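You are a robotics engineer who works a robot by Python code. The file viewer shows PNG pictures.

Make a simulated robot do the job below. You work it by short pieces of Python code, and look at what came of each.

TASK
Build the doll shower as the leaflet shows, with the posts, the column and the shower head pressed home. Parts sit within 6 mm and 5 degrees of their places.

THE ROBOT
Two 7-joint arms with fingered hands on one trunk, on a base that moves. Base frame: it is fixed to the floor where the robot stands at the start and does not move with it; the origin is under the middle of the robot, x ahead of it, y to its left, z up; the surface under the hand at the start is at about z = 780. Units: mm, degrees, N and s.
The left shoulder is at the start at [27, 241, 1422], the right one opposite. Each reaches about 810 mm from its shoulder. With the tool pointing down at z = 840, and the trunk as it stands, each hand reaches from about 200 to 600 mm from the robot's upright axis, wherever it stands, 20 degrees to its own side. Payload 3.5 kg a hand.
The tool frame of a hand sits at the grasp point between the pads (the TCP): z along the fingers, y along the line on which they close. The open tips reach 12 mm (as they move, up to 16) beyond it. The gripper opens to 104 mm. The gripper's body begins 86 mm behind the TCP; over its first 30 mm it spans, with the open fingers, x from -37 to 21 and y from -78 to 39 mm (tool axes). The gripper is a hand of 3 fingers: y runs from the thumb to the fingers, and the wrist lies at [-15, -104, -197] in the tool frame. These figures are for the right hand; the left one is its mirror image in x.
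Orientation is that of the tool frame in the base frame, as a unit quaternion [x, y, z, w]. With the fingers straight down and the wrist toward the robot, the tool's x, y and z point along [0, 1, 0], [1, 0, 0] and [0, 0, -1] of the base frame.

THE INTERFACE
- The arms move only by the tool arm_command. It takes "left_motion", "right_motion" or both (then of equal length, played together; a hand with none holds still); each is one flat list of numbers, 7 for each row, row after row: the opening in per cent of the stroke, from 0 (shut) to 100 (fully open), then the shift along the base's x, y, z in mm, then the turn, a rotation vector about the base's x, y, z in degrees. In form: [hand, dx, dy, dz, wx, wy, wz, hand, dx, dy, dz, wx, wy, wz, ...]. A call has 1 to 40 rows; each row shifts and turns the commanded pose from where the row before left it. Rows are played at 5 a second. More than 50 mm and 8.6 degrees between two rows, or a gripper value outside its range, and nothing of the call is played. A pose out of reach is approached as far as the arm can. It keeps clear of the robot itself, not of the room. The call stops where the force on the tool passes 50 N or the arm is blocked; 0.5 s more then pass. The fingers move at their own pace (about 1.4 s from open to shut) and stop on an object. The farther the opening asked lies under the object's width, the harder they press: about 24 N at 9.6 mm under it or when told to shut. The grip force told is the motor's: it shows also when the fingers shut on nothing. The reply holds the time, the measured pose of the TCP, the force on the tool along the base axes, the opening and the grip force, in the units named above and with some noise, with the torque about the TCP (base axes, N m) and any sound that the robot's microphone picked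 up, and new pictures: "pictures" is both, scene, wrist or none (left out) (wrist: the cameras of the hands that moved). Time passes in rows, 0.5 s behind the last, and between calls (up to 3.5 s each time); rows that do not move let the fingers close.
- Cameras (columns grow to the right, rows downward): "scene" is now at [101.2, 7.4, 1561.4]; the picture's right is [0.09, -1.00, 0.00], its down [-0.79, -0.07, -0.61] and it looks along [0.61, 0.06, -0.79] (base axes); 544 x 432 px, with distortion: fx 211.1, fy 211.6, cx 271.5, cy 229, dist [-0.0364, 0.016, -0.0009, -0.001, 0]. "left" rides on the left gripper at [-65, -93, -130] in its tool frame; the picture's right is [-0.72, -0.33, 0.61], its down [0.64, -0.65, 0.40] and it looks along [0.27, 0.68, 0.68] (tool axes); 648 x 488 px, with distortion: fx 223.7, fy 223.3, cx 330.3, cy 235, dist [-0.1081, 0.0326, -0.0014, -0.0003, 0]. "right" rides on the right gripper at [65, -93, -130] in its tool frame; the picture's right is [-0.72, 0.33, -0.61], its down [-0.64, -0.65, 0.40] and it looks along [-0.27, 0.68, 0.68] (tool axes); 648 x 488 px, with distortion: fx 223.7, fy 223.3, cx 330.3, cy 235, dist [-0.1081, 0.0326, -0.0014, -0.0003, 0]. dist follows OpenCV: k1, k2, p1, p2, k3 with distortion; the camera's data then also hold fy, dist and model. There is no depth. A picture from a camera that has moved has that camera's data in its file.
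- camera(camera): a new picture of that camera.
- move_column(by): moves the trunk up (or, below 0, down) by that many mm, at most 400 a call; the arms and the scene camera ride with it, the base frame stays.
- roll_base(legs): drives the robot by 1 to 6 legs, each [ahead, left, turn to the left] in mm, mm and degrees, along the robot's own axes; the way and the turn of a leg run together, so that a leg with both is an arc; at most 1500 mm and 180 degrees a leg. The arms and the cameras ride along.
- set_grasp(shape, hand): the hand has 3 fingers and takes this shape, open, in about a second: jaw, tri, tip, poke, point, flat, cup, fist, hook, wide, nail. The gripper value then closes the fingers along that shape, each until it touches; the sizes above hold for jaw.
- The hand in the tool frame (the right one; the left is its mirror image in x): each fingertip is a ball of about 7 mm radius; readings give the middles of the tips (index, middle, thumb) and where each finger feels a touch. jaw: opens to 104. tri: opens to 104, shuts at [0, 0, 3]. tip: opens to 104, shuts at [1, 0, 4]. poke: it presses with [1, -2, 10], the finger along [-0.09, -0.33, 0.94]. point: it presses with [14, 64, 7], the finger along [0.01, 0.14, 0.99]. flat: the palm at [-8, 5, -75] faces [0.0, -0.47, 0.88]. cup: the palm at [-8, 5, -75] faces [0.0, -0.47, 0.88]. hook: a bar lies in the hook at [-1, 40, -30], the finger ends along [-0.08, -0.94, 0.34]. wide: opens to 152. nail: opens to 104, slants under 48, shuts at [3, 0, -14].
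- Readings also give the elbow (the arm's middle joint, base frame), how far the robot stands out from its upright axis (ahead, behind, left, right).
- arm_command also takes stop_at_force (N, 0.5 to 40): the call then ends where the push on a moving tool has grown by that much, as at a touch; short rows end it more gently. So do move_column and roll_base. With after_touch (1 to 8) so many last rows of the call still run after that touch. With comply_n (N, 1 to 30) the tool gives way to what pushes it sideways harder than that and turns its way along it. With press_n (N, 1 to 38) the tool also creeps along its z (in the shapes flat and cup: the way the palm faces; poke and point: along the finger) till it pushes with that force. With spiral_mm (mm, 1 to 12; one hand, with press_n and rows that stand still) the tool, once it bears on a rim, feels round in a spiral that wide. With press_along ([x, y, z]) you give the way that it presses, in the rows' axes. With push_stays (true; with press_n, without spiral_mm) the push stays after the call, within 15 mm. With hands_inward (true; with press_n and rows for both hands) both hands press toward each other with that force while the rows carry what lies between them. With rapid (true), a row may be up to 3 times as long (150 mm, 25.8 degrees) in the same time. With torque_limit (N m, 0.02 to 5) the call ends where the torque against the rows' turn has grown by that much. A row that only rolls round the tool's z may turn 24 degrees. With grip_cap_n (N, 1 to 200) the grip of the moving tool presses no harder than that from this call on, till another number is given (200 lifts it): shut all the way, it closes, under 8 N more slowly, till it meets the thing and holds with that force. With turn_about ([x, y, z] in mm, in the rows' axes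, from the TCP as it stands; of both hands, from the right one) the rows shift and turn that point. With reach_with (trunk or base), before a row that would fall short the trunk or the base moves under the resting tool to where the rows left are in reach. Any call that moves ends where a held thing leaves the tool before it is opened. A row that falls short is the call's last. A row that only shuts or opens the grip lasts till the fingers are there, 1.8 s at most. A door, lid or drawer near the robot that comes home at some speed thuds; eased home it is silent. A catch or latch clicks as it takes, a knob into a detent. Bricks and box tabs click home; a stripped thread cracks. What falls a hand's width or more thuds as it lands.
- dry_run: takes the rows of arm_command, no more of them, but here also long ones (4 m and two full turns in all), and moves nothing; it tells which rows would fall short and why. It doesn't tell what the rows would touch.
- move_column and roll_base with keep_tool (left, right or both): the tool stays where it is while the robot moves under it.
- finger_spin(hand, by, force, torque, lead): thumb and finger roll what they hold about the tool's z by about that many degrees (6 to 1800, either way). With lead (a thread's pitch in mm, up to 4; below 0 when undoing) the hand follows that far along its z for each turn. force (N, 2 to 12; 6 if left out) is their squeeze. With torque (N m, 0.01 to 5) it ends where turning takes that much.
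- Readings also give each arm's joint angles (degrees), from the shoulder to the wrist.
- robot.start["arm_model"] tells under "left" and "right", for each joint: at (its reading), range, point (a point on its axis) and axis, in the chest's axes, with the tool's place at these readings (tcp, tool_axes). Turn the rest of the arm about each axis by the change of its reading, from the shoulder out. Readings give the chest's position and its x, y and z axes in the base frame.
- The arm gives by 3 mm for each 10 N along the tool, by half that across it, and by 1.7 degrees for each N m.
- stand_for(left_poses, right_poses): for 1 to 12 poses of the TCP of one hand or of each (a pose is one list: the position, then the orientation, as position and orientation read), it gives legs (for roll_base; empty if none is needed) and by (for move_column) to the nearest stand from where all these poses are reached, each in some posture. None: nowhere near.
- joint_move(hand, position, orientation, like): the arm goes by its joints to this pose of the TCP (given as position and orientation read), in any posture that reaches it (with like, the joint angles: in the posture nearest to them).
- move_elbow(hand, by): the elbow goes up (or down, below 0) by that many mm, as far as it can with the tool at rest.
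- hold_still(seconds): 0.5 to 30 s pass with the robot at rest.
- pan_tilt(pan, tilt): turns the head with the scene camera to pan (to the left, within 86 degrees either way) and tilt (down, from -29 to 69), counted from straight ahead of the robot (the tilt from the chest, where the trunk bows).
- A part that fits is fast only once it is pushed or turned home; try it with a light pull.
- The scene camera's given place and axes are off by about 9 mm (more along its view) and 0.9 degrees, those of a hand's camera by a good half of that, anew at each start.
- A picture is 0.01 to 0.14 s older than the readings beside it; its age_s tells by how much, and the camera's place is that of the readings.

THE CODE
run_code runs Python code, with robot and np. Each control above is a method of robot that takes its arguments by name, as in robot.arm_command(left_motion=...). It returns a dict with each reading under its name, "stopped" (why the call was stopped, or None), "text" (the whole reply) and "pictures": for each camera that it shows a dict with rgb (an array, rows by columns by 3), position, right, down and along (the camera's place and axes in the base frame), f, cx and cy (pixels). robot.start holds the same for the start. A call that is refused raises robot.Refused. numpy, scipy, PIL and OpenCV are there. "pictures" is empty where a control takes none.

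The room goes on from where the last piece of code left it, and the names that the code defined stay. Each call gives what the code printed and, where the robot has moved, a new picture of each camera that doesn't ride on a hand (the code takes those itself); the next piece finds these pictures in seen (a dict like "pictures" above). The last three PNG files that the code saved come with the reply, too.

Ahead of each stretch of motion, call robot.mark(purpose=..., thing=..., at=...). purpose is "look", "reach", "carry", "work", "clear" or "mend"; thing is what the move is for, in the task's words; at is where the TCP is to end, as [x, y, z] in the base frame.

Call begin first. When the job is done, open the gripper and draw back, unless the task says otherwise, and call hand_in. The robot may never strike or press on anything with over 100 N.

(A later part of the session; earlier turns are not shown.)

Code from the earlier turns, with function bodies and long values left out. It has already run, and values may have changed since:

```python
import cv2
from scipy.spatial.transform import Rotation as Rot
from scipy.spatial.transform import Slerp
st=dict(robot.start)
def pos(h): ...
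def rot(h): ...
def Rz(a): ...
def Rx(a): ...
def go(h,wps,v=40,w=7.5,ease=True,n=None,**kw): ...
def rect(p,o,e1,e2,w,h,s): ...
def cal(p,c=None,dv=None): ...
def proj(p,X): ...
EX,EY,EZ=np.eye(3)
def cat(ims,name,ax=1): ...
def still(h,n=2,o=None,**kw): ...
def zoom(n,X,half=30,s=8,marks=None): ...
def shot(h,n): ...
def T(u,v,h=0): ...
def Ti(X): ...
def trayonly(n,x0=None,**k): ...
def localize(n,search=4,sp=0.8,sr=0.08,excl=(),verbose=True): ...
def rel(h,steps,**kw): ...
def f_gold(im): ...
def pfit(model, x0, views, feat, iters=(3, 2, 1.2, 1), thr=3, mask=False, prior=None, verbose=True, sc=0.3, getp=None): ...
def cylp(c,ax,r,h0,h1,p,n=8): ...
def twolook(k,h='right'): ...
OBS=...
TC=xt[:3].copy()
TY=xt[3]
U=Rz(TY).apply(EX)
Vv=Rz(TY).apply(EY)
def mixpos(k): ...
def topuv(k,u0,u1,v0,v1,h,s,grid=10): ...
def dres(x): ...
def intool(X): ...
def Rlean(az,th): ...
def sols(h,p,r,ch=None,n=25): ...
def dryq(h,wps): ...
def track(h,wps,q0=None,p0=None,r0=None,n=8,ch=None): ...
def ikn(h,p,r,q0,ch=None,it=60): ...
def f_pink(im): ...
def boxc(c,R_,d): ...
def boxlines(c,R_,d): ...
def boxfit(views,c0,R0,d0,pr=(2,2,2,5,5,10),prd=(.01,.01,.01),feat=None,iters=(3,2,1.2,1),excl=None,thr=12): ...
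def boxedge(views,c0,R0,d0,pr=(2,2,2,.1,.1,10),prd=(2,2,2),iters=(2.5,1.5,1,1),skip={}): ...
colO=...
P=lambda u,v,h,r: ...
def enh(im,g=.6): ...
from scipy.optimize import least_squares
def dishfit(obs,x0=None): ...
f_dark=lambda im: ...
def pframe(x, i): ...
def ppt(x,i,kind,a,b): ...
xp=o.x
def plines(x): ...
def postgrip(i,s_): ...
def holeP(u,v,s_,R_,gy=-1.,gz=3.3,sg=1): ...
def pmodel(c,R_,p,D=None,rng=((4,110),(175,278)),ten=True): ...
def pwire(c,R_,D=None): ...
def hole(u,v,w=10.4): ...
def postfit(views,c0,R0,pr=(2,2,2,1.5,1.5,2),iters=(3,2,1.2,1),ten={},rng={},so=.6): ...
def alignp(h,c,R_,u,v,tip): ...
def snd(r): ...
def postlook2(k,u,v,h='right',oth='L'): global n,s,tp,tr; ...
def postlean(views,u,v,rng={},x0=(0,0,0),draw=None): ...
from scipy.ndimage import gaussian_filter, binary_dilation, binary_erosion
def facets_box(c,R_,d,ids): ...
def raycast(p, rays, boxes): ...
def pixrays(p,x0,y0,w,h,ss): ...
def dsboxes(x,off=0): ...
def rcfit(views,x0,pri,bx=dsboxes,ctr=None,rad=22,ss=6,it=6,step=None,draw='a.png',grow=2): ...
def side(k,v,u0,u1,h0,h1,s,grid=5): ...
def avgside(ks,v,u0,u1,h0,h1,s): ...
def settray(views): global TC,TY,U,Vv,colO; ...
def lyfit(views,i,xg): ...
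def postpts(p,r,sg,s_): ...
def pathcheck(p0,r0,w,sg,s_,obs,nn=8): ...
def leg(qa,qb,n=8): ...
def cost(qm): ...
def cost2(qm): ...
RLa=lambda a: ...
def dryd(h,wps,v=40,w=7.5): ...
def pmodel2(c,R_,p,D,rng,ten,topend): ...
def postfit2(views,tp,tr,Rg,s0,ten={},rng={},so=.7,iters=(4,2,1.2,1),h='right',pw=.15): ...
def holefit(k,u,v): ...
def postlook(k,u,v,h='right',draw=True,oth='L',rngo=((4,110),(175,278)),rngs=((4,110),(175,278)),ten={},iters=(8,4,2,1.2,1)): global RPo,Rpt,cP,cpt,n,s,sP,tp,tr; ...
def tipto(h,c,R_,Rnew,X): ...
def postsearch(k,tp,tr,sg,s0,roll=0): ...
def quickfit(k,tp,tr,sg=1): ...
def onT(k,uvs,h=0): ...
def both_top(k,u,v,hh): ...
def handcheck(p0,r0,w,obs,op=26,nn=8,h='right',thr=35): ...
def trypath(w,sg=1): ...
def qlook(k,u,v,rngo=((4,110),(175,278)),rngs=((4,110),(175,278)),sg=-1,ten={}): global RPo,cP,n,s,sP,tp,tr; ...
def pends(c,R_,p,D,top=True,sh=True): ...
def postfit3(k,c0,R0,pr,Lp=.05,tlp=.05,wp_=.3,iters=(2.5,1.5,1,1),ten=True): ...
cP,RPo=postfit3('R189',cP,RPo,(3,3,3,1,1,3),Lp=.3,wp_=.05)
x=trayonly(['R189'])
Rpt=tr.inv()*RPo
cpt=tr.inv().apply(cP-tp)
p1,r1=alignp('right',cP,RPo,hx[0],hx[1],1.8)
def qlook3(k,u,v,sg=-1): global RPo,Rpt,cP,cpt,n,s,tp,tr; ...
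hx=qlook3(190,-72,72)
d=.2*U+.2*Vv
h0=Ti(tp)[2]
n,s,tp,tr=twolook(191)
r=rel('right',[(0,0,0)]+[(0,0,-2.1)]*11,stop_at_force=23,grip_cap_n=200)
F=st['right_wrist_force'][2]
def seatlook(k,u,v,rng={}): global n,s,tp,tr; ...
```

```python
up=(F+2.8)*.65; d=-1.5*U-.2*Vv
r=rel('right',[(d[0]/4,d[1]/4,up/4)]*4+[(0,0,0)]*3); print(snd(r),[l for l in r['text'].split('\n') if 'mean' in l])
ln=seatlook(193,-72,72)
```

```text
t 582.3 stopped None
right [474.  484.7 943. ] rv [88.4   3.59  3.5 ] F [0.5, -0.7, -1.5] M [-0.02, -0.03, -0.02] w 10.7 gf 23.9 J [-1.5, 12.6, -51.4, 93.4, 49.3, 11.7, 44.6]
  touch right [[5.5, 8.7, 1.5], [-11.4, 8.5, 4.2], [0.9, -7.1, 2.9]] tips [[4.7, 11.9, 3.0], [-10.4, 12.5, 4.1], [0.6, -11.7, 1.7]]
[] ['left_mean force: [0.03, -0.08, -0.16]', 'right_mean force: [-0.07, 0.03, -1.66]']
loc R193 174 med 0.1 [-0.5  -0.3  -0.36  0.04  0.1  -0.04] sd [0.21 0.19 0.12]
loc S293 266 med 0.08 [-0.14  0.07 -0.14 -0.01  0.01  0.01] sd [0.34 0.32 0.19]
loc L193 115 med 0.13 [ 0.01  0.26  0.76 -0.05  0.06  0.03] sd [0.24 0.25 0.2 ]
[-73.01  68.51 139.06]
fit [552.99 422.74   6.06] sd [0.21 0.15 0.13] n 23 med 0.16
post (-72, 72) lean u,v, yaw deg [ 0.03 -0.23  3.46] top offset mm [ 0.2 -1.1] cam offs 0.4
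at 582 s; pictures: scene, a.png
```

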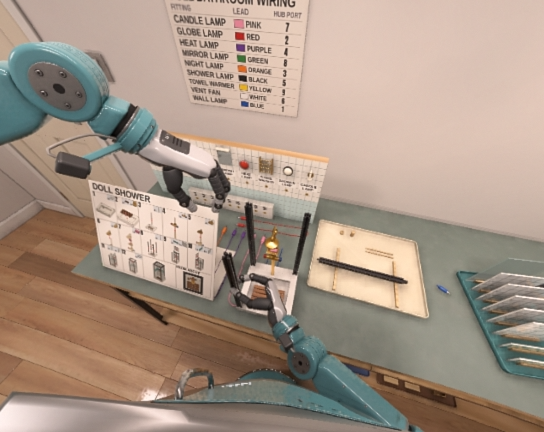

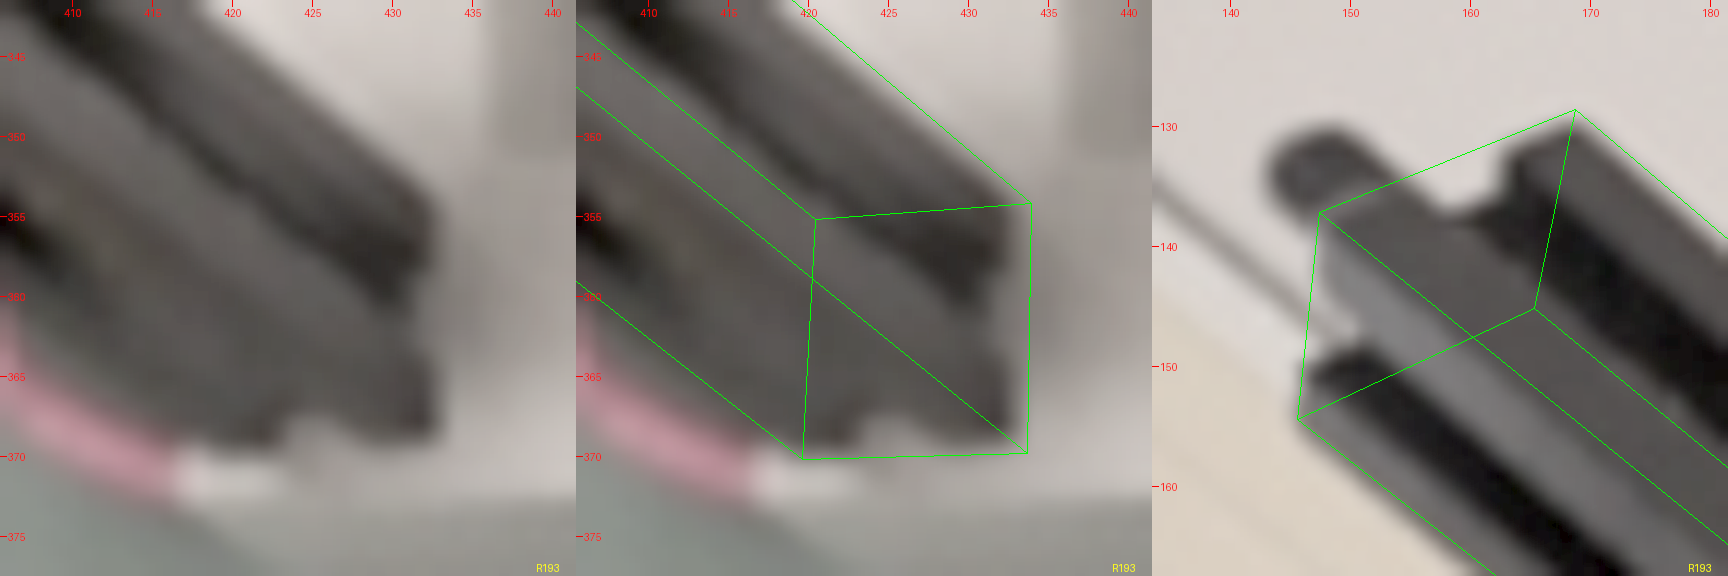

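```python
def profile(k,c,R_,h0,h1,nn=60):
    p=cal(k); ax=R_.apply(EZ); d=c-p['position']; d-=ax*(d@ax); D=np.linalg.norm(d); d/=D; e=np.cross(ax,d)  # e: to the left
    w=np.arange(-14,14.01,.1); X=c+w[None,:,None]*e+np.linspace(h0,h1,nn)[:,None,None]*ax
    uv=proj(p,X.reshape(-1,3)).astype('f4').reshape(nn,len(w),2); G=cv2.remap(p['rgb'].astype('f4').mean(2),uv[...,0],uv[...,1],cv2.INTER_CUBIC)
    return w,np.median(G,0),d,e,D
def secpts(yaw,gw=6,gd=2.9,W=15):
    a=W/2; g=gw/2; q=[(a,-a),(a,-g),(a-gd,-g),(a-gd,g),(a,g)]; out=[]
    for k in range(4): out+=[Rz(90*k+yaw).apply([x,y,0]) for x,y in q]
    return np.array(out)
def secyaw(k,c,R_,h0,h1,y0=0,plot=None,gw=None):
    w,g,d,e,D=profile(k,c,R_,h0,h1); sig0=.8*np.linalg.norm(c+R_.apply([0,0,(h0+h1)/2])-cal(k)['position'])/cal(k)['f']
    wf=np.arange(-16,16,.02)
    def basis(x):
        Q=R_.apply(secpts(x[0],x[3],x[4],x[5])); qx=Q@e+x[1]; qd=Q@d+D; qw=qx*D/qd; best=np.full(len(wf),np.inf); idm=np.where(wf<0,20,21)
        for i in range(20):
            j=(i+1)%20; lo,hi=sorted((qw[i],qw[j])); m=(wf>=lo)&(wf<hi)
            if hi-lo<1e-6: continue
            dep=qd[i]+(qd[j]-qd[i])*(wf-qw[i])/(qw[j]-qw[i]); m&=dep<best; best[m]=dep[m]; idm[m]=i
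        K=np.exp(-.5*((w[:,None]-wf[None])/x[2])**2); K/=K.sum(1,keepdims=True)
        return np.stack([K[:,idm==i].sum(1) for i in range(22) if (idm==i).sum()>10],1)
    def res(x):
        A=basis(x); col=np.linalg.solve(A.T@A+1e-4*np.eye(A.shape[1]),A.T@(g-g[100:180].mean())); r=A@col+g[100:180].mean()-g
        return np.r_[r*np.where(abs(w)<9,1,.25)*.3,(x[3]-(gw or 6))/(.05 if gw else .7),(x[4]-2.9)/.2,(x[5]-15)/.1]
    o=min((least_squares(res,[y,0,sig0,gw or 6,2.9,15],diff_step=None,jac=lambda x:np.stack([(res(x+dx)-res(x-dx))/(2*np.abs(dx).max()) for dx in np.diag([.6,.1,.05,.15,.15,.15])],1)) for y in(y0-3,y0+3)),key=lambda o:o.cost)
    print(k,'yaw %.2f off %.2f blur %.2f groove %.2f deep %.2f W %.2f cost %.1f'%(*o.x,o.cost)); return o.x
def leanR(l): return Rz(TY)*Rot.from_rotvec(np.radians([-l[1],l[0],0]))
for k,h0,h1 in (('R193',170,270),('R192',170,270)): secyaw(k,T(-72,72,0),leanR((.03,-.23) if k=='R193' else (1.13,.26)),h0,h1)
secyaw('R190',T(-72.3,72.2,15),leanR((0,0)),160,260)
print('BL'); secyaw('R186',T(72,72.4,0),leanR((-.07,-.27)),15,110); secyaw('R193',T(72,72,0),leanR((0,-.3)),170,270)
print('BR'); secyaw('R166',T(72,-72,0),leanR((.27,.32)),170,270); secyaw('R193',T(72,-72,0),leanR((.2,.3)),100,270)
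cat([enh(topuv('L193',-90,-54,54,90,283.5,20,grid=6),.5)],'a.png')
```

```text
R193 yaw 3.54 off 0.15 blur 0.48 groove 5.38 deep 3.18 W 15.01 cost 22.5
R192 yaw 2.16 off -0.02 blur 0.50 groove 5.31 deep 2.97 W 14.98 cost 26.8
R190 yaw 1.77 off 0.00 blur 0.50 groove 5.31 deep 2.91 W 15.01 cost 19.2
BL
R186 yaw 0.88 off 0.17 blur 0.50 groove 5.33 deep 3.21 W 15.19 cost 28.2
R193 yaw 5.71 off 0.28 blur 0.83 groove 4.25 deep 2.79 W 15.23 cost 24.3
BR
R166 yaw -1.25 off 0.15 blur 0.47 groove 5.24 deep 3.26 W 15.02 cost 15.2
R193 yaw 4.19 off 0.58 blur 0.31 groove 5.44 deep 2.97 W 15.25 cost 62.1
at 582 s; pictures: a.png
```

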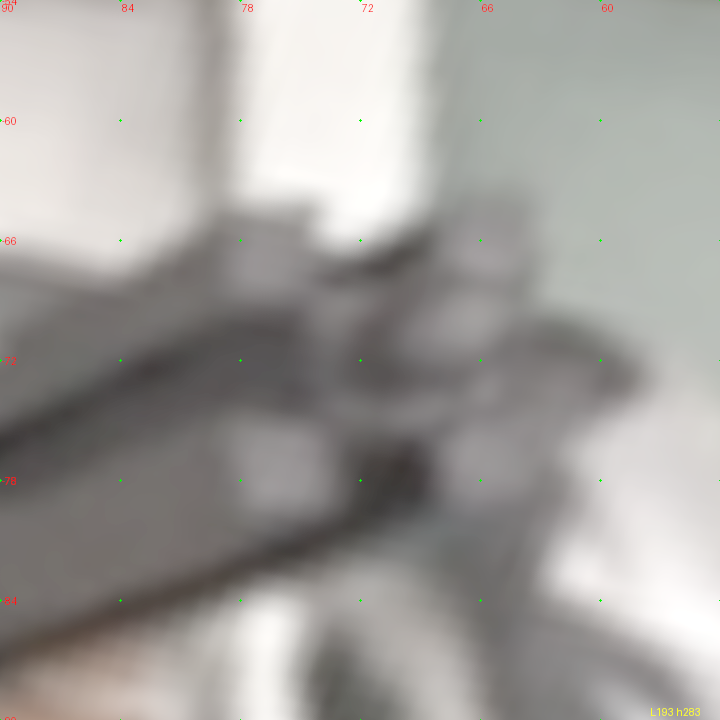

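```python
ta=[float(x) for x in (T(-72,72,Ti(tp)[2])-tp)]
r=rel('right',[(0,0,-2.5),(0,0,-2.5,0,0,-1),(0,0,0,0,0,-1.7),(0,0,0,0,0,-1.7),(0,0,0)],turn_about=ta); print(snd(r))
ln=seatlook(194,-72,72); x=secyaw(n,T(-72,72,0),leanR(ln),170,270,gw=5.3)
```

```text
t 583.6 stopped None
right [473.3 483.5 941.9] rv [88.62  0.18  0.  ] F [-0.7, 0.2, 6.5] M [-0.01, -0.15, 0.07] w 10.1 gf 23.9 J [-5.5, 8.9, -48.3, 92.8, 48.4, 13.2, 41.1]
  touch right [[5.6, 8.9, 1.7], [-12.2, 8.9, 4.2], [2.4, -7.2, 2.0]] tips [[4.7, 11.9, 3.0], [-12.3, 13.5, 4.8], [1.8, -11.0, 2.2]]
[]
loc R194 182 med 0.09 [ 1.3   0.37  0.07 -0.01  0.13  0.06] sd [0.18 0.17 0.12]
loc S294 265 med 0.07 [-0.18  0.08 -0.19 -0.01  0.02  0.  ] sd [0.34 0.32 0.19]
loc L194 115 med 0.15 [-0.02  0.36  0.73 -0.04  0.06  0.02] sd [0.24 0.25 0.2 ]
[-72.34  68.91 138.03]
fit [553.55 423.91   6.81] sd [0.24 0.17 0.14] n 24 med 0.22
post (-72, 72) lean u,v, yaw deg [ 0.41 -0.13  0.81] top offset mm [ 2.1 -0.6] cam offs 0.3
R194 yaw -0.29 off 0.27 blur 0.49 groove 5.31 deep 3.20 W 14.98 cost 21.9
at 584 s; pictures: scene, a.png
```

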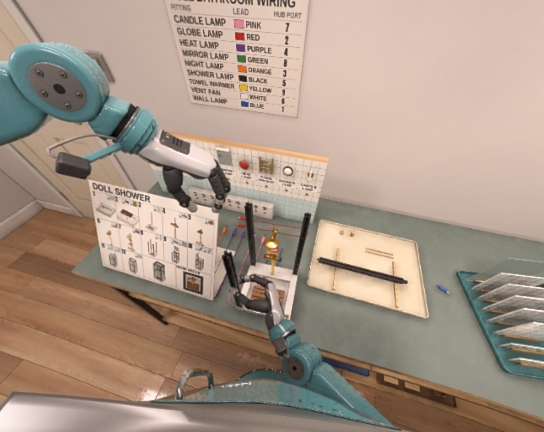

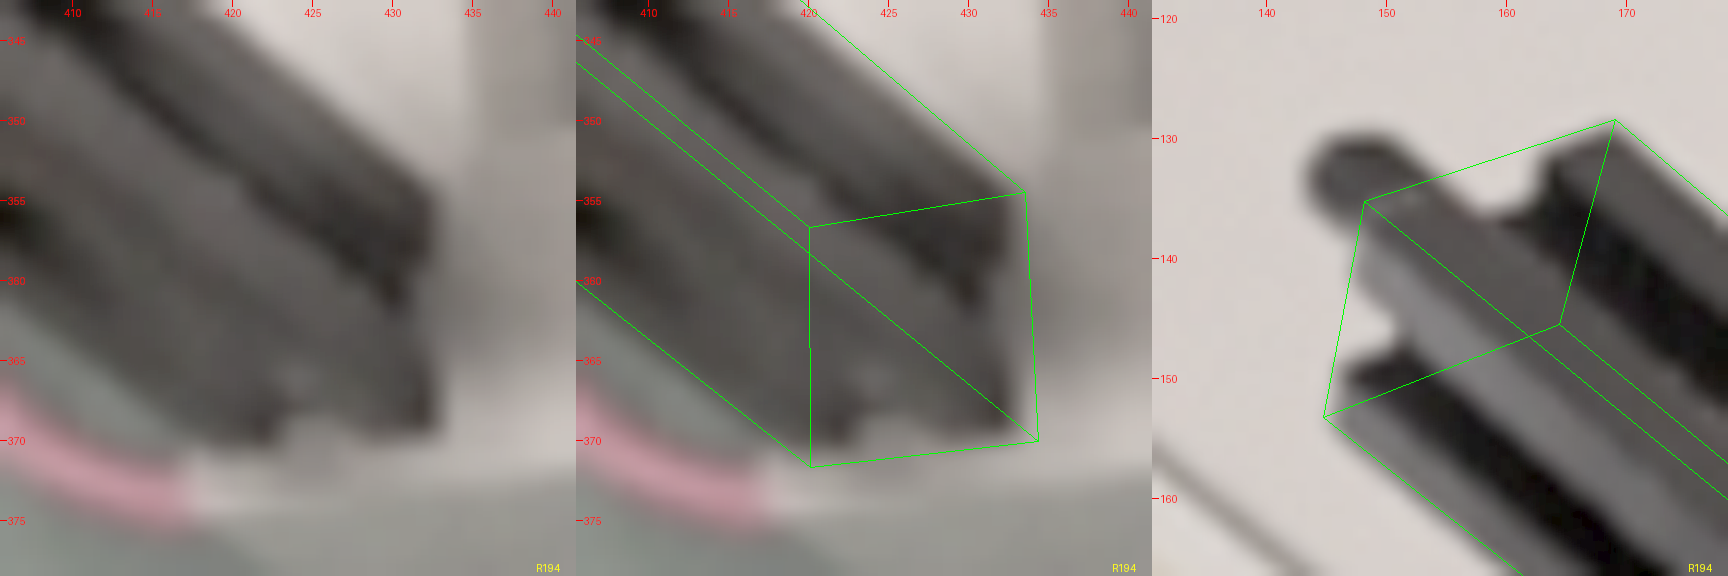

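```python
r=rel('right',[(0,0,1.8),(0,0,1.8)])
robot.mark(purpose='clear',thing='post',at=[float(x) for x in pos('right')-45*Vv])
r=still('right',2,o=32); print(snd(r))
n,s,tp,tr=twolook(195); shot('left','L195'); localize('L195'); settray(['L195',s])
ln=postlean([n,'L195',s],-72,72); x=secyaw(n,T(-72,72,0),leanR(ln),170,270,gw=5.3)
OBS['postFL']=np.array([T(-72+a,72+b,h) for h in range(0,291,10) for a in(-7,7) for b in(-7,7)])
for k in (139,140,141,147,156,157,167,187,195):
    try: print(k,mixpos(k))
    except Exception as e: print(k,e)
cat([zoom('R171',T(37,0,129),110,4),zoom('R186',T(37,0,129),110,4)],'a.png')
```

```text
t 584.2 stopped None
right [474.4 484.5 942.7] rv [88.51  0.45 -0.09] F [0.9, 0.3, 0.6] M [0.01, -0.08, 0.05] w 10.1 gf 24.2 J [-6.1, 8.5, -47.6, 93.4, 48.4, 12.1, 40.3]
  touch right [[5.2, 8.4, 2.4], [-12.6, 8.4, 3.9], [0.9, -6.7, 1.6]] tips [[4.7, 11.9, 3.0], [-12.3, 13.5, 4.8], [0.7, -11.0, 2.6]]
t 585.7 stopped None
right [474.2 484.6 942.2] rv [88.39  0.54 -0.36] F [-0.1, -0.6, 0.3] M [-0.01, 0.01, 0.0] w 34.0 gf 0.1 J [-6.3, 8.4, -47.4, 93.4, 48.5, 11.9, 40.3]
[]
loc R195 203 med 0.09 [ 0.39  0.45  0.   -0.01  0.12  0.03] sd [0.18 0.16 0.11]
loc S295 267 med 0.08 [-0.05  0.02 -0.14 -0.01  0.01  0.01] sd [0.34 0.32 0.19]
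loc L195 115 med 0.13 [-0.1   0.26  0.75 -0.05  0.06  0.02] sd [0.24 0.25 0.2 ]
fit [552.68 423.01   5.91] sd [0.16 0.16 0.12] n 195 med 0.2
post (-72, 72) lean u,v, yaw deg [0.12 0.2  0.29] top offset mm [0.6 1. ] cam offs 0.5
R195 yaw -1.05 off 0.06 blur 0.49 groove 5.30 deep 3.14 W 15.00 cost 21.9
139 (array([ 35.62,   2.06, 128.42]), np.float64(87.9))
140 (array([ 40.1 ,  -0.91, 129.17]), np.float64(88.5))
141 (array([ 38.98,  -0.58, 128.68]), np.float64(88.4))
147 (array([ 38.72,  -0.42, 128.77]), np.float64(87.8))
156 (array([ 37.67,  -0.04, 128.93]), np.float64(87.7))
157 (array([ 37.88,  -0.1 , 129.18]), np.float64(88.2))
167 (array([ 36.18,  -1.17, 128.38]), np.float64(85.3))
187 (array([ 35.55,  -1.35, 128.86]), np.float64(85.5))
195 (array([ 35.35,  -1.22, 129.18]), np.float64(85.0))
at 586 s; pictures: scene, a.png
```

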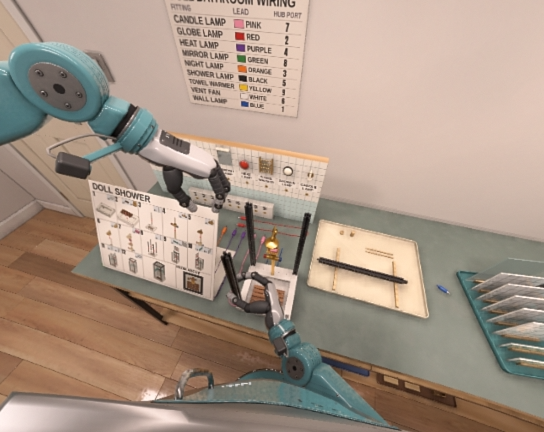

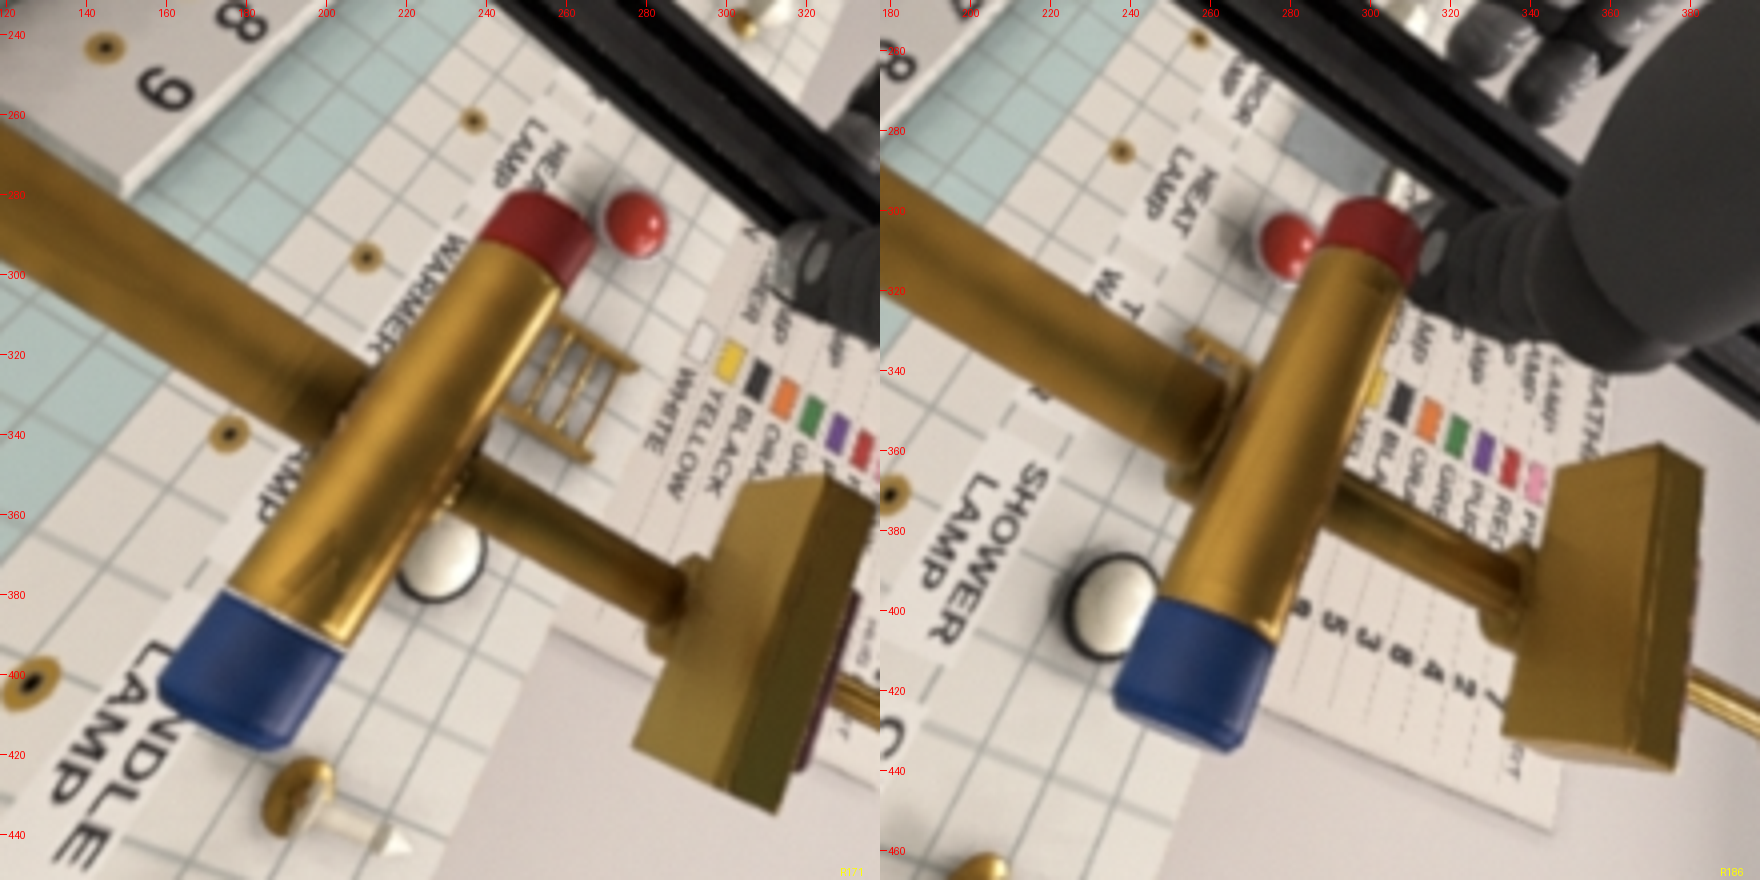

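```python
def f_sat(im):
    im=im.astype('f4'); return np.clip((im.max(2)-im.min(2))/(im.max(2)+15),0,.55)*300
def mixfit(views,x0=(37,-.5,128.5,0,0,5.5),so=.5,draw='a.png',seg_=((-24,-9),(9,24))):
    ps={k:cal(k) for k in views}
    def gp(k): p=dict(ps[k]); p['nm']=k; return p
    def md(x,p):
        j=views.index(p['nm']); c=T(*x[:3])+x[6+3*j:9+3*j]; ax=(Rz(TY+x[3])*Rx(x[4])).apply(EY); out=[]
        for a,b in seg_: out+=cylp(c,ax,x[5],a,b,p,10)
        return out
    x=pfit(md,np.r_[x0,np.zeros(3*len(views))],views,f_sat,iters=(4,2.5,1.5,1),thr=10,prior=[2,.3,2,5,3,.5]+[so]*(3*len(views)),getp=gp,verbose=True)
    ims=[]
    for k in views[:5]:
        half=int(34*ps[k]['f']/np.linalg.norm(T(*x[:3])-ps[k]['position']))+4; ims.append(zoom(k,T(*x[:3]),half=half,s=max(2,int(190/half)),marks=[l for l,_ in md(x,gp(k))]))
    cat(ims,draw); return x[:6]
xm=mixfit(['R171','R174','R186','R166','L187'])
xm0=mixfit(['R151','R160','L156'],draw='b.png')
```

```text
fit [ 37.74  -0.5  127.76  -1.73   1.34   5.79  -0.39  -0.06   1.41  -0.02  -0.     0.06   0.57   0.08  -1.36   0.04   0.    -0.09  -0.15  -0.01  -0.07] sd [0.38 0.3  0.28 0.22 0.12 0.04 0.49 0.5  0.31 0.48 0.5  0.32 0.45 0.5  0.33 0.4  0.5  0.44 0.39 0.5  0.48] n 87 med 0.22
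fit [ 39.39  -0.5  126.91   0.13   1.29   5.43  -0.09  -0.01  -0.13   0.06   0.01  -0.04   0.18   0.02   0.08] sd [0.58 0.3  0.61 0.33 0.26 0.05 0.49 0.5  0.45 0.39 0.5  0.43 0.41 0.5  0.48] n 97 med 0.16
at 586 s; pictures: a.png, b.png
```

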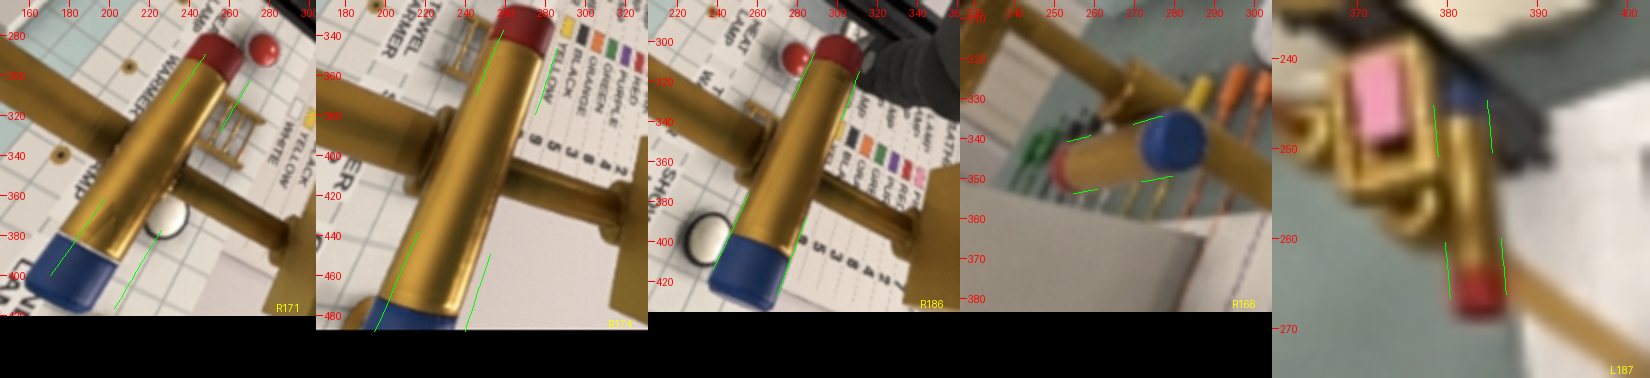

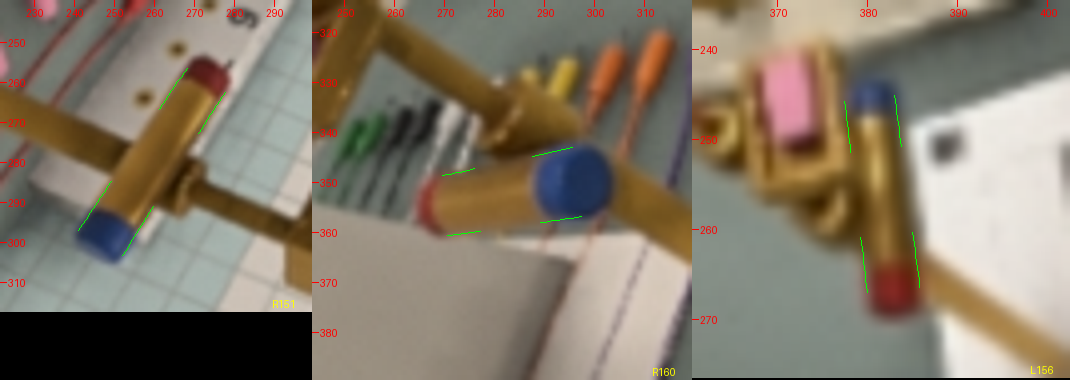

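```python
xm=mixfit(['R171','R174','R186','R166','L187'],x0=(40,-.5,124,0,0,5.4))
xm0=mixfit(['R151','R160','L156','R155'],x0=(40,-.5,125,0,0,5.4),draw='b.png')
```

```text
fit [ 39.49  -0.5  124.93   1.59   2.23   5.52   0.13   0.04  -0.63  -0.07  -0.    -0.14  -0.51  -0.1    0.83   0.36   0.05  -0.04   0.06   0.01   0.05] sd [0.38 0.3  0.27 0.19 0.09 0.04 0.49 0.5  0.29 0.44 0.5  0.32 0.45 0.5  0.33 0.39 0.5  0.42 0.39 0.5  0.48] n 103 med 0.17
fit [ 39.89  -0.5  126.36  -0.09   0.94   5.45   0.02  -0.     0.2   -0.03  -0.    -0.03  -0.02  -0.    -0.01   0.02   0.    -0.07] sd [0.54 0.3  0.46 0.28 0.19 0.04 0.48 0.5  0.35 0.38 0.5  0.42 0.41 0.5  0.48 0.48 0.5  0.35] n 135 med 0.13
at 586 s; pictures: a.png, b.png
```

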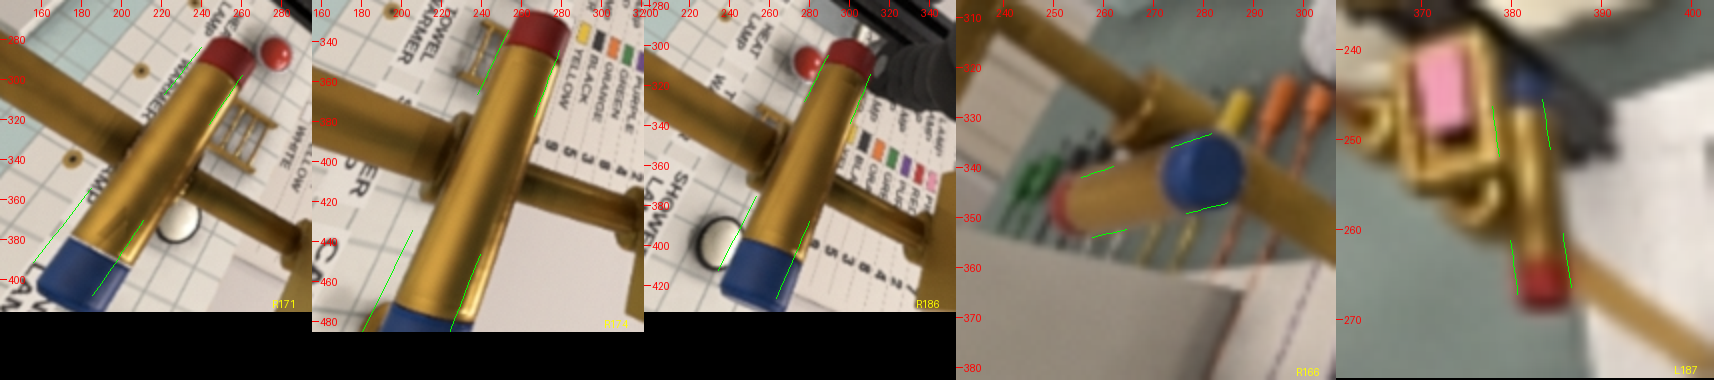

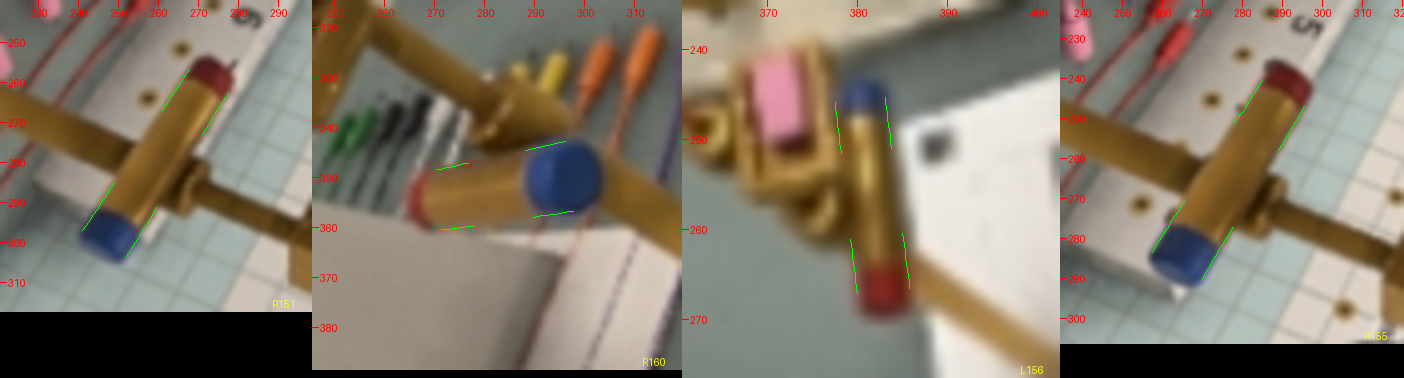

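```python
xm=mixfit(['R171','R174','R186','R166','L187'],x0=(39.3,-.5,126.2,0,.3,5.45),so=.4)
Rg=Rz(TY)*Rot.from_rotvec(np.radians([0,-4,0]))
for vs in (['R171','R174'],['R186','R185'],['R189','R195']):
    cD,RDd,dD=boxedge(vs,T(36,-1,169),Rg,np.array([19.5,29.6,7.8]),pr=(1.5,1.5,1,2,2,3),prd=(.15,.15,.15),iters=(5,3,2,1.2,1))
    print(vs,Ti(cD).round(2),(Rz(-TY)*RDd).as_euler('zyx',degrees=True).round(2),dD.round(2))
    globals()['im_'+vs[0]]=zoom(vs[0],cD,50 if vs[0]<'R188' else 25,5 if vs[0]<'R188' else 10,marks=boxlines(cD,RDd,dD))
cat([im_R171,im_R186,im_R189],'b.png')
def colfit(views,so=.4):
    ps={k:cal(k) for k in views}
    def gp(k): p=dict(ps[k]); p['nm']=k; return p
    def md(x,p):
        j=views.index(p['nm']); c=T(50,0,0)+x[4+3*j:7+3*j]; ax=leanR(x[:2]).apply(EZ)
        return cylp(c,ax,x[2],15,105,p,14)+cylp(c,ax,x[3],185,215,p,8)
    x=pfit(md,np.r_[0,0,4.3,1.95,np.zeros(3*len(views))],views,f_gold,iters=(5,3,1.5,1),thr=8,prior=[2,2,1,.3]+[so]*(3*len(views)),getp=gp,verbose=False); print(views,'column lean',x[:2].round(2),x[2:4].round(2))
colfit(['R160','L156','S256','R155']); colfit(['R186','L187','S287']); colfit(['R195','L195','S295'])
```

```text
fit [ 38.85  -0.5  126.4   -0.48   0.75   5.82   0.26   0.03  -0.24  -0.3   -0.03  -0.02  -0.07  -0.01   0.18   0.27   0.02   0.16  -0.18  -0.02  -0.07] sd [0.31 0.3  0.22 0.22 0.08 0.03 0.33 0.4  0.22 0.31 0.4  0.25 0.32 0.4  0.25 0.33 0.4  0.35 0.32 0.4  0.39] n 154 med 0.21
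fit [588.83 426.8  972.64   0.2    1.35   0.5   19.51  30.56   8.31] sd [0.35 0.09 0.29 0.36 0.57 0.18 0.18 0.11 0.11] n 96 med 0.14
['R171', 'R174'] [ 36.34   0.05 170.07] [ 0.5  -2.67  0.37] [19.51 30.56  8.31]
fit [587.05 425.94 971.19  -1.65  -0.62   1.08  19.52  29.7    7.67] sd [0.6  0.29 0.62 0.62 0.58 0.3  0.19 0.23 0.14] n 112 med 0.2
['R186', 'R185'] [ 34.48  -0.61 168.62] [ 1.08 -4.47 -1.63] [19.52 29.7   7.67]
fit [588.45 426.32 970.9   -4.82  11.98   0.18  19.5   29.57  10.72] sd [0.81 0.31 0.21 0.38 0.62 0.43 0.2  0.15 0.16] n 119 med 0.17
['R189', 'R195'] [ 35.92  -0.39 168.33] [ 0.57  8.4  -3.6 ] [19.5  29.57 10.72]
['R160', 'L156', 'S256', 'R155'] column lean [0.55 0.09] [4.16 1.59]
['R186', 'L187', 'S287'] column lean [-0.02 -0.29] [4.67 1.81]
['R195', 'L195', 'S295'] column lean [-0.23 -0.16] [3.7  1.45]
at 586 s; pictures: a.png, b.png
```

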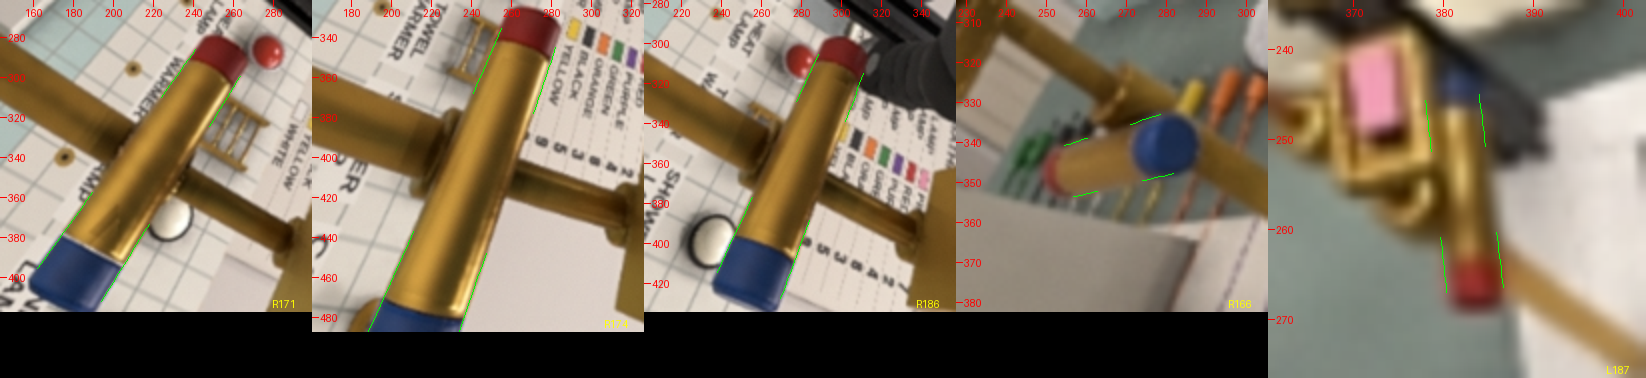

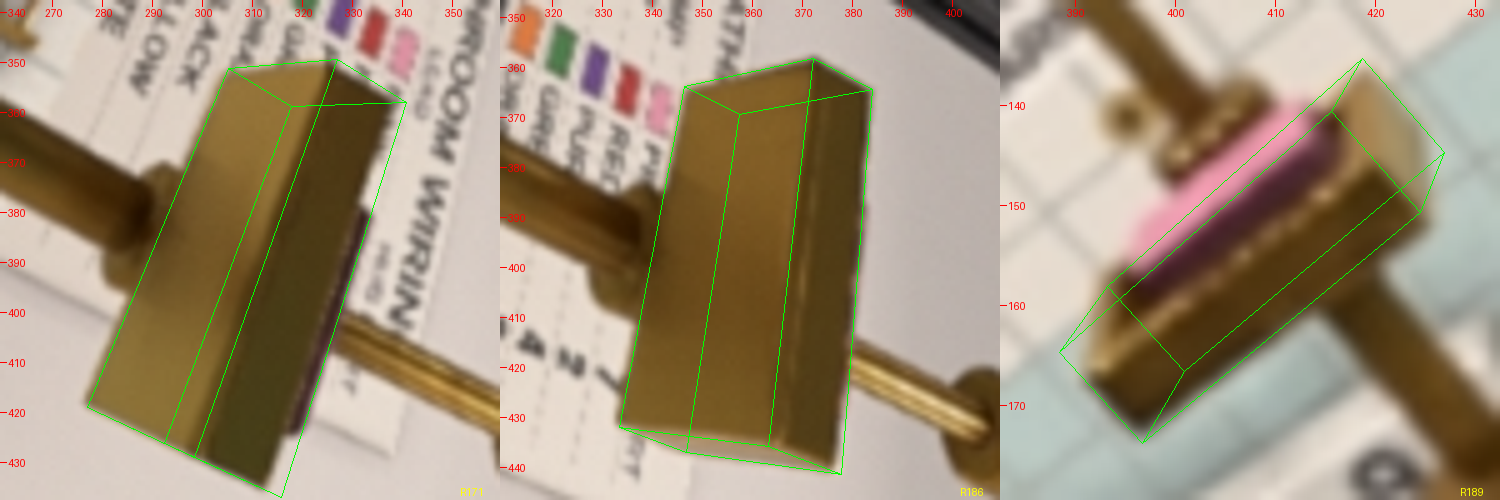

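```python
def front(k,u,v0,v1,h0,h1,s):
    p=cal(k); return rect(p,T(u,v1,h1),-Vv,-EZ,v1-v0,h1-h0,s)
ims=[]
for k in ('R171','R172','R174','R175','R176'):
    im=front(k,26.5,-20,20,168,178,30); ims.append(enh(im,.55)); print(k,Ti(cal(k)['position']).round())
    G=im.astype(float).mean(2); out=[]
    for v in np.arange(-13,14,2.):
        col=G[:,int((20-v)*30)-20:int((20-v)*30)+20].mean(1); g=gaussian_filter(col[:-6]-col[6:],3); j=g.argmax(); out.append(178-(j+3)/30)
    print(np.round(out,2))
cat(ims[:4],'a.png',0)
```

```text
R171 [-60. -16. 108.]
[172.17 173.5  173.7  173.8  173.73 173.7  173.9  174.   174.07 174.07 172.47 172.5  172.93 173.07]
R172 [-50. -34. 108.]
[172.73 173.93 173.83 173.97 174.1  174.27 174.3  174.33 174.33 173.   173.07 173.07 173.1  173.13]
R174 [-50.  -7.  91.]
[172.77 173.   173.17 173.53 173.87 173.63 172.93 173.73 173.93 173.7  173.3  173.17 173.43 173.23]
R175 [-50. -30. 103.]
[172.4  173.4  173.43 173.37 173.67 173.73 173.77 173.83 173.9  172.77 172.83 172.87 172.93 172.73]
R176 [-52. -27. 101.]
[172.6  173.6  173.77 173.73 173.73 173.83 173.93 173.97 174.03 174.13 173.   173.1  172.8  172.93]
at 586 s; pictures: a.png
```

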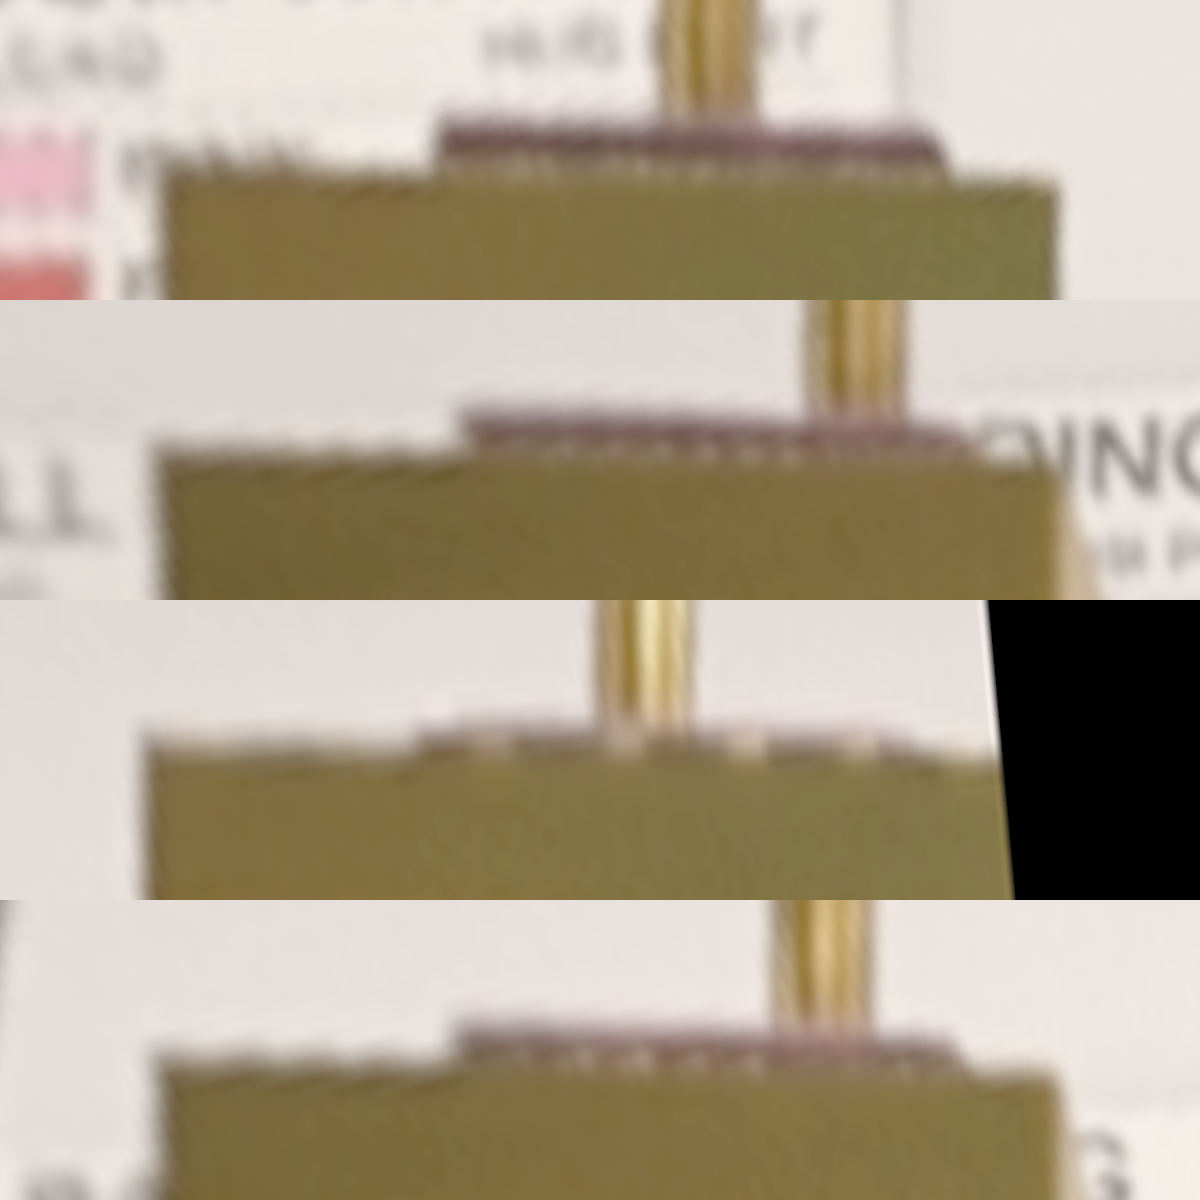

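```python
ob={k:OBS[k] for k in OBS if k not in('posts','column')}; ob['col']=colO
x=lyfit([s,'L195'],2,xp[12:15]); xp[12:15]=x[:3]; pC,RC=postgrip(2,137); pC[2]=804; print(pC)
p0=pos('right'); r0=rot('right'); sl3=Slerp([0,1],Rot.concatenate([r0,RC]))
wp=[(p0-30*Vv,r0,32,15),(np.array([500,350,945.]),sl3(.15),30),(np.array([570,225,925.]),sl3(.55),28),(pC+[-15,5,60],RC,24),(pC+[0,0,15],RC,21,14)]
handcheck(p0,r0,wp,ob); q=track('right',wp); print(dryd('right',wp,35,7))
```

```text
fit [724.24   8.31   2.19 798.36] sd [0.42 0.53 0.07 0.58] n 192 med 0.15
[719.02 145.21 804.  ]
   [477. 455. 941.] low flange 888 ['postFL-thumb 3']
   [500. 350. 945.] low flange 893 ['postFL-thumb 26']
   [570. 225. 925.] low thumb 913 []
   [704. 150. 864.] low thumb 851 []
   [719. 145. 819.] low thumb 806 []
    [477. 455. 941.] [ -6.  15. -49.  97.  55.  14.  38.] e 0 elb [ 255.   16. 1011.]
    [500. 350. 945.] [-21.  21. -26. 116.  53. -10.  34.] e 0 elb [ 202.  -38. 1036.]
    [570. 225. 925.] [-17.  29.  -8. 127.  28. -47.  49.] e 0 elb [ 239.  -75. 1048.]
    [704. 150. 864.] [ 15.  31. -26. 101.   9. -68.  43.] e 0 elb [ 383.  -45. 1054.]
    [719. 145. 819.] [ 18.  31. -30.  89.   8. -59.  45.] e 0 elb [ 391.  -38. 1055.]
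rows 21
every row is in reach
at 586 s; pictures: scene
```

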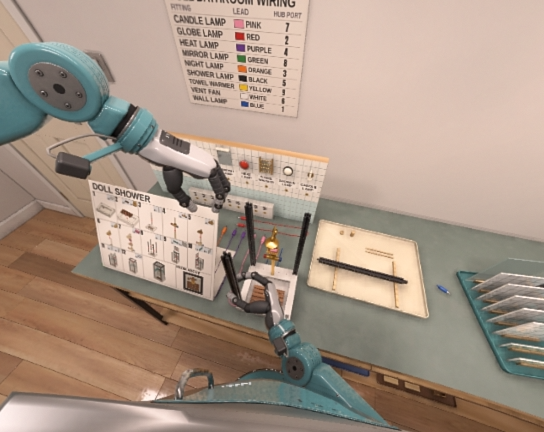

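```python
go('right',wp[:1],v=15)
t=dryd('right',wp[1:],35,7); print(t)
if 'every row' in t:
    robot.mark(purpose='reach',thing='post',at=[float(x) for x in pC])
    go('right',wp[1:],v=35,w=7)
    n,s,tp,tr=twolook(196); shot('left','L196'); localize('L196')
    x=lyfit([n,'L196',s],2,xp[12:15]); xp[12:15]=x[:3]; print(postgrip(2,137)[0],tp)
    settray(['L196',s])
    for u,v in ((72,72),(72,-72),(-72,72)): postlean(['L196',s],u,v,rng={'L196':((4,100),(100,215)),s:((4,140),(140,278))})
    cat([enh(zoom(n,(260,280),200,2,marks=plines(xp)[8:12]),.6),zoom('L196',T(0,0,100),100,4)],'a.png')
```

```text
t 586.8 stopped None
right [476.9 453.8 942.5] rv [88.51  0.27  0.09] F [0.1, 0.7, 0.2] M [0.01, 0.03, 0.0] w 34.0 gf 0.1 J [-7.0, 14.3, -47.6, 97.1, 49.2, 13.4, 42.8]
rows 19
every row is in reach
t 591.0 stopped None
right [718.1 146.  818.3] rv [ 0.24 -0.08  2.11] F [-0.7, -0.3, -0.6] M [0.02, 0.0, 0.0] w 21.8 gf 0.1 J [13.5, 22.8, -19.4, 89.1, 4.8, -59.6, 34.7]
loc R196 8 med 0.3 [ 0.21  0.48 -0.04 -0.04  0.01  0.01] sd [0.41 0.49 0.23]
loc S296 269 med 0.08 [ 0.16  0.    0.04 -0.   -0.01  0.  ] sd [0.34 0.31 0.2 ]
loc L196 123 med 0.13 [ 0.04  0.25  0.9  -0.07  0.05  0.03] sd [0.23 0.25 0.17]
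fit [722.92   9.01   2.25 800.02] sd [0.26 0.59 0.02 0.38] n 180 med 0.16
[717.54 145.9  803.21] [717.09 145.2  817.8 ]
fit [552.88 423.07   5.86] sd [0.13 0.14 0.1 ] n 218 med 0.17
post (72, 72) lean u,v, yaw deg [ 0.38 -0.31 -1.12] top offset mm [ 1.9 -1.5] cam offs 0.8
post (72, -72) lean u,v, yaw deg [0.05 0.2  0.08] top offset mm [0.2 1. ] cam offs 0.5
post (-72, 72) lean u,v, yaw deg [0.08 0.34 1.14] top offset mm [0.4 1.7] cam offs 0.3
at 591 s; pictures: scene, a.png
```

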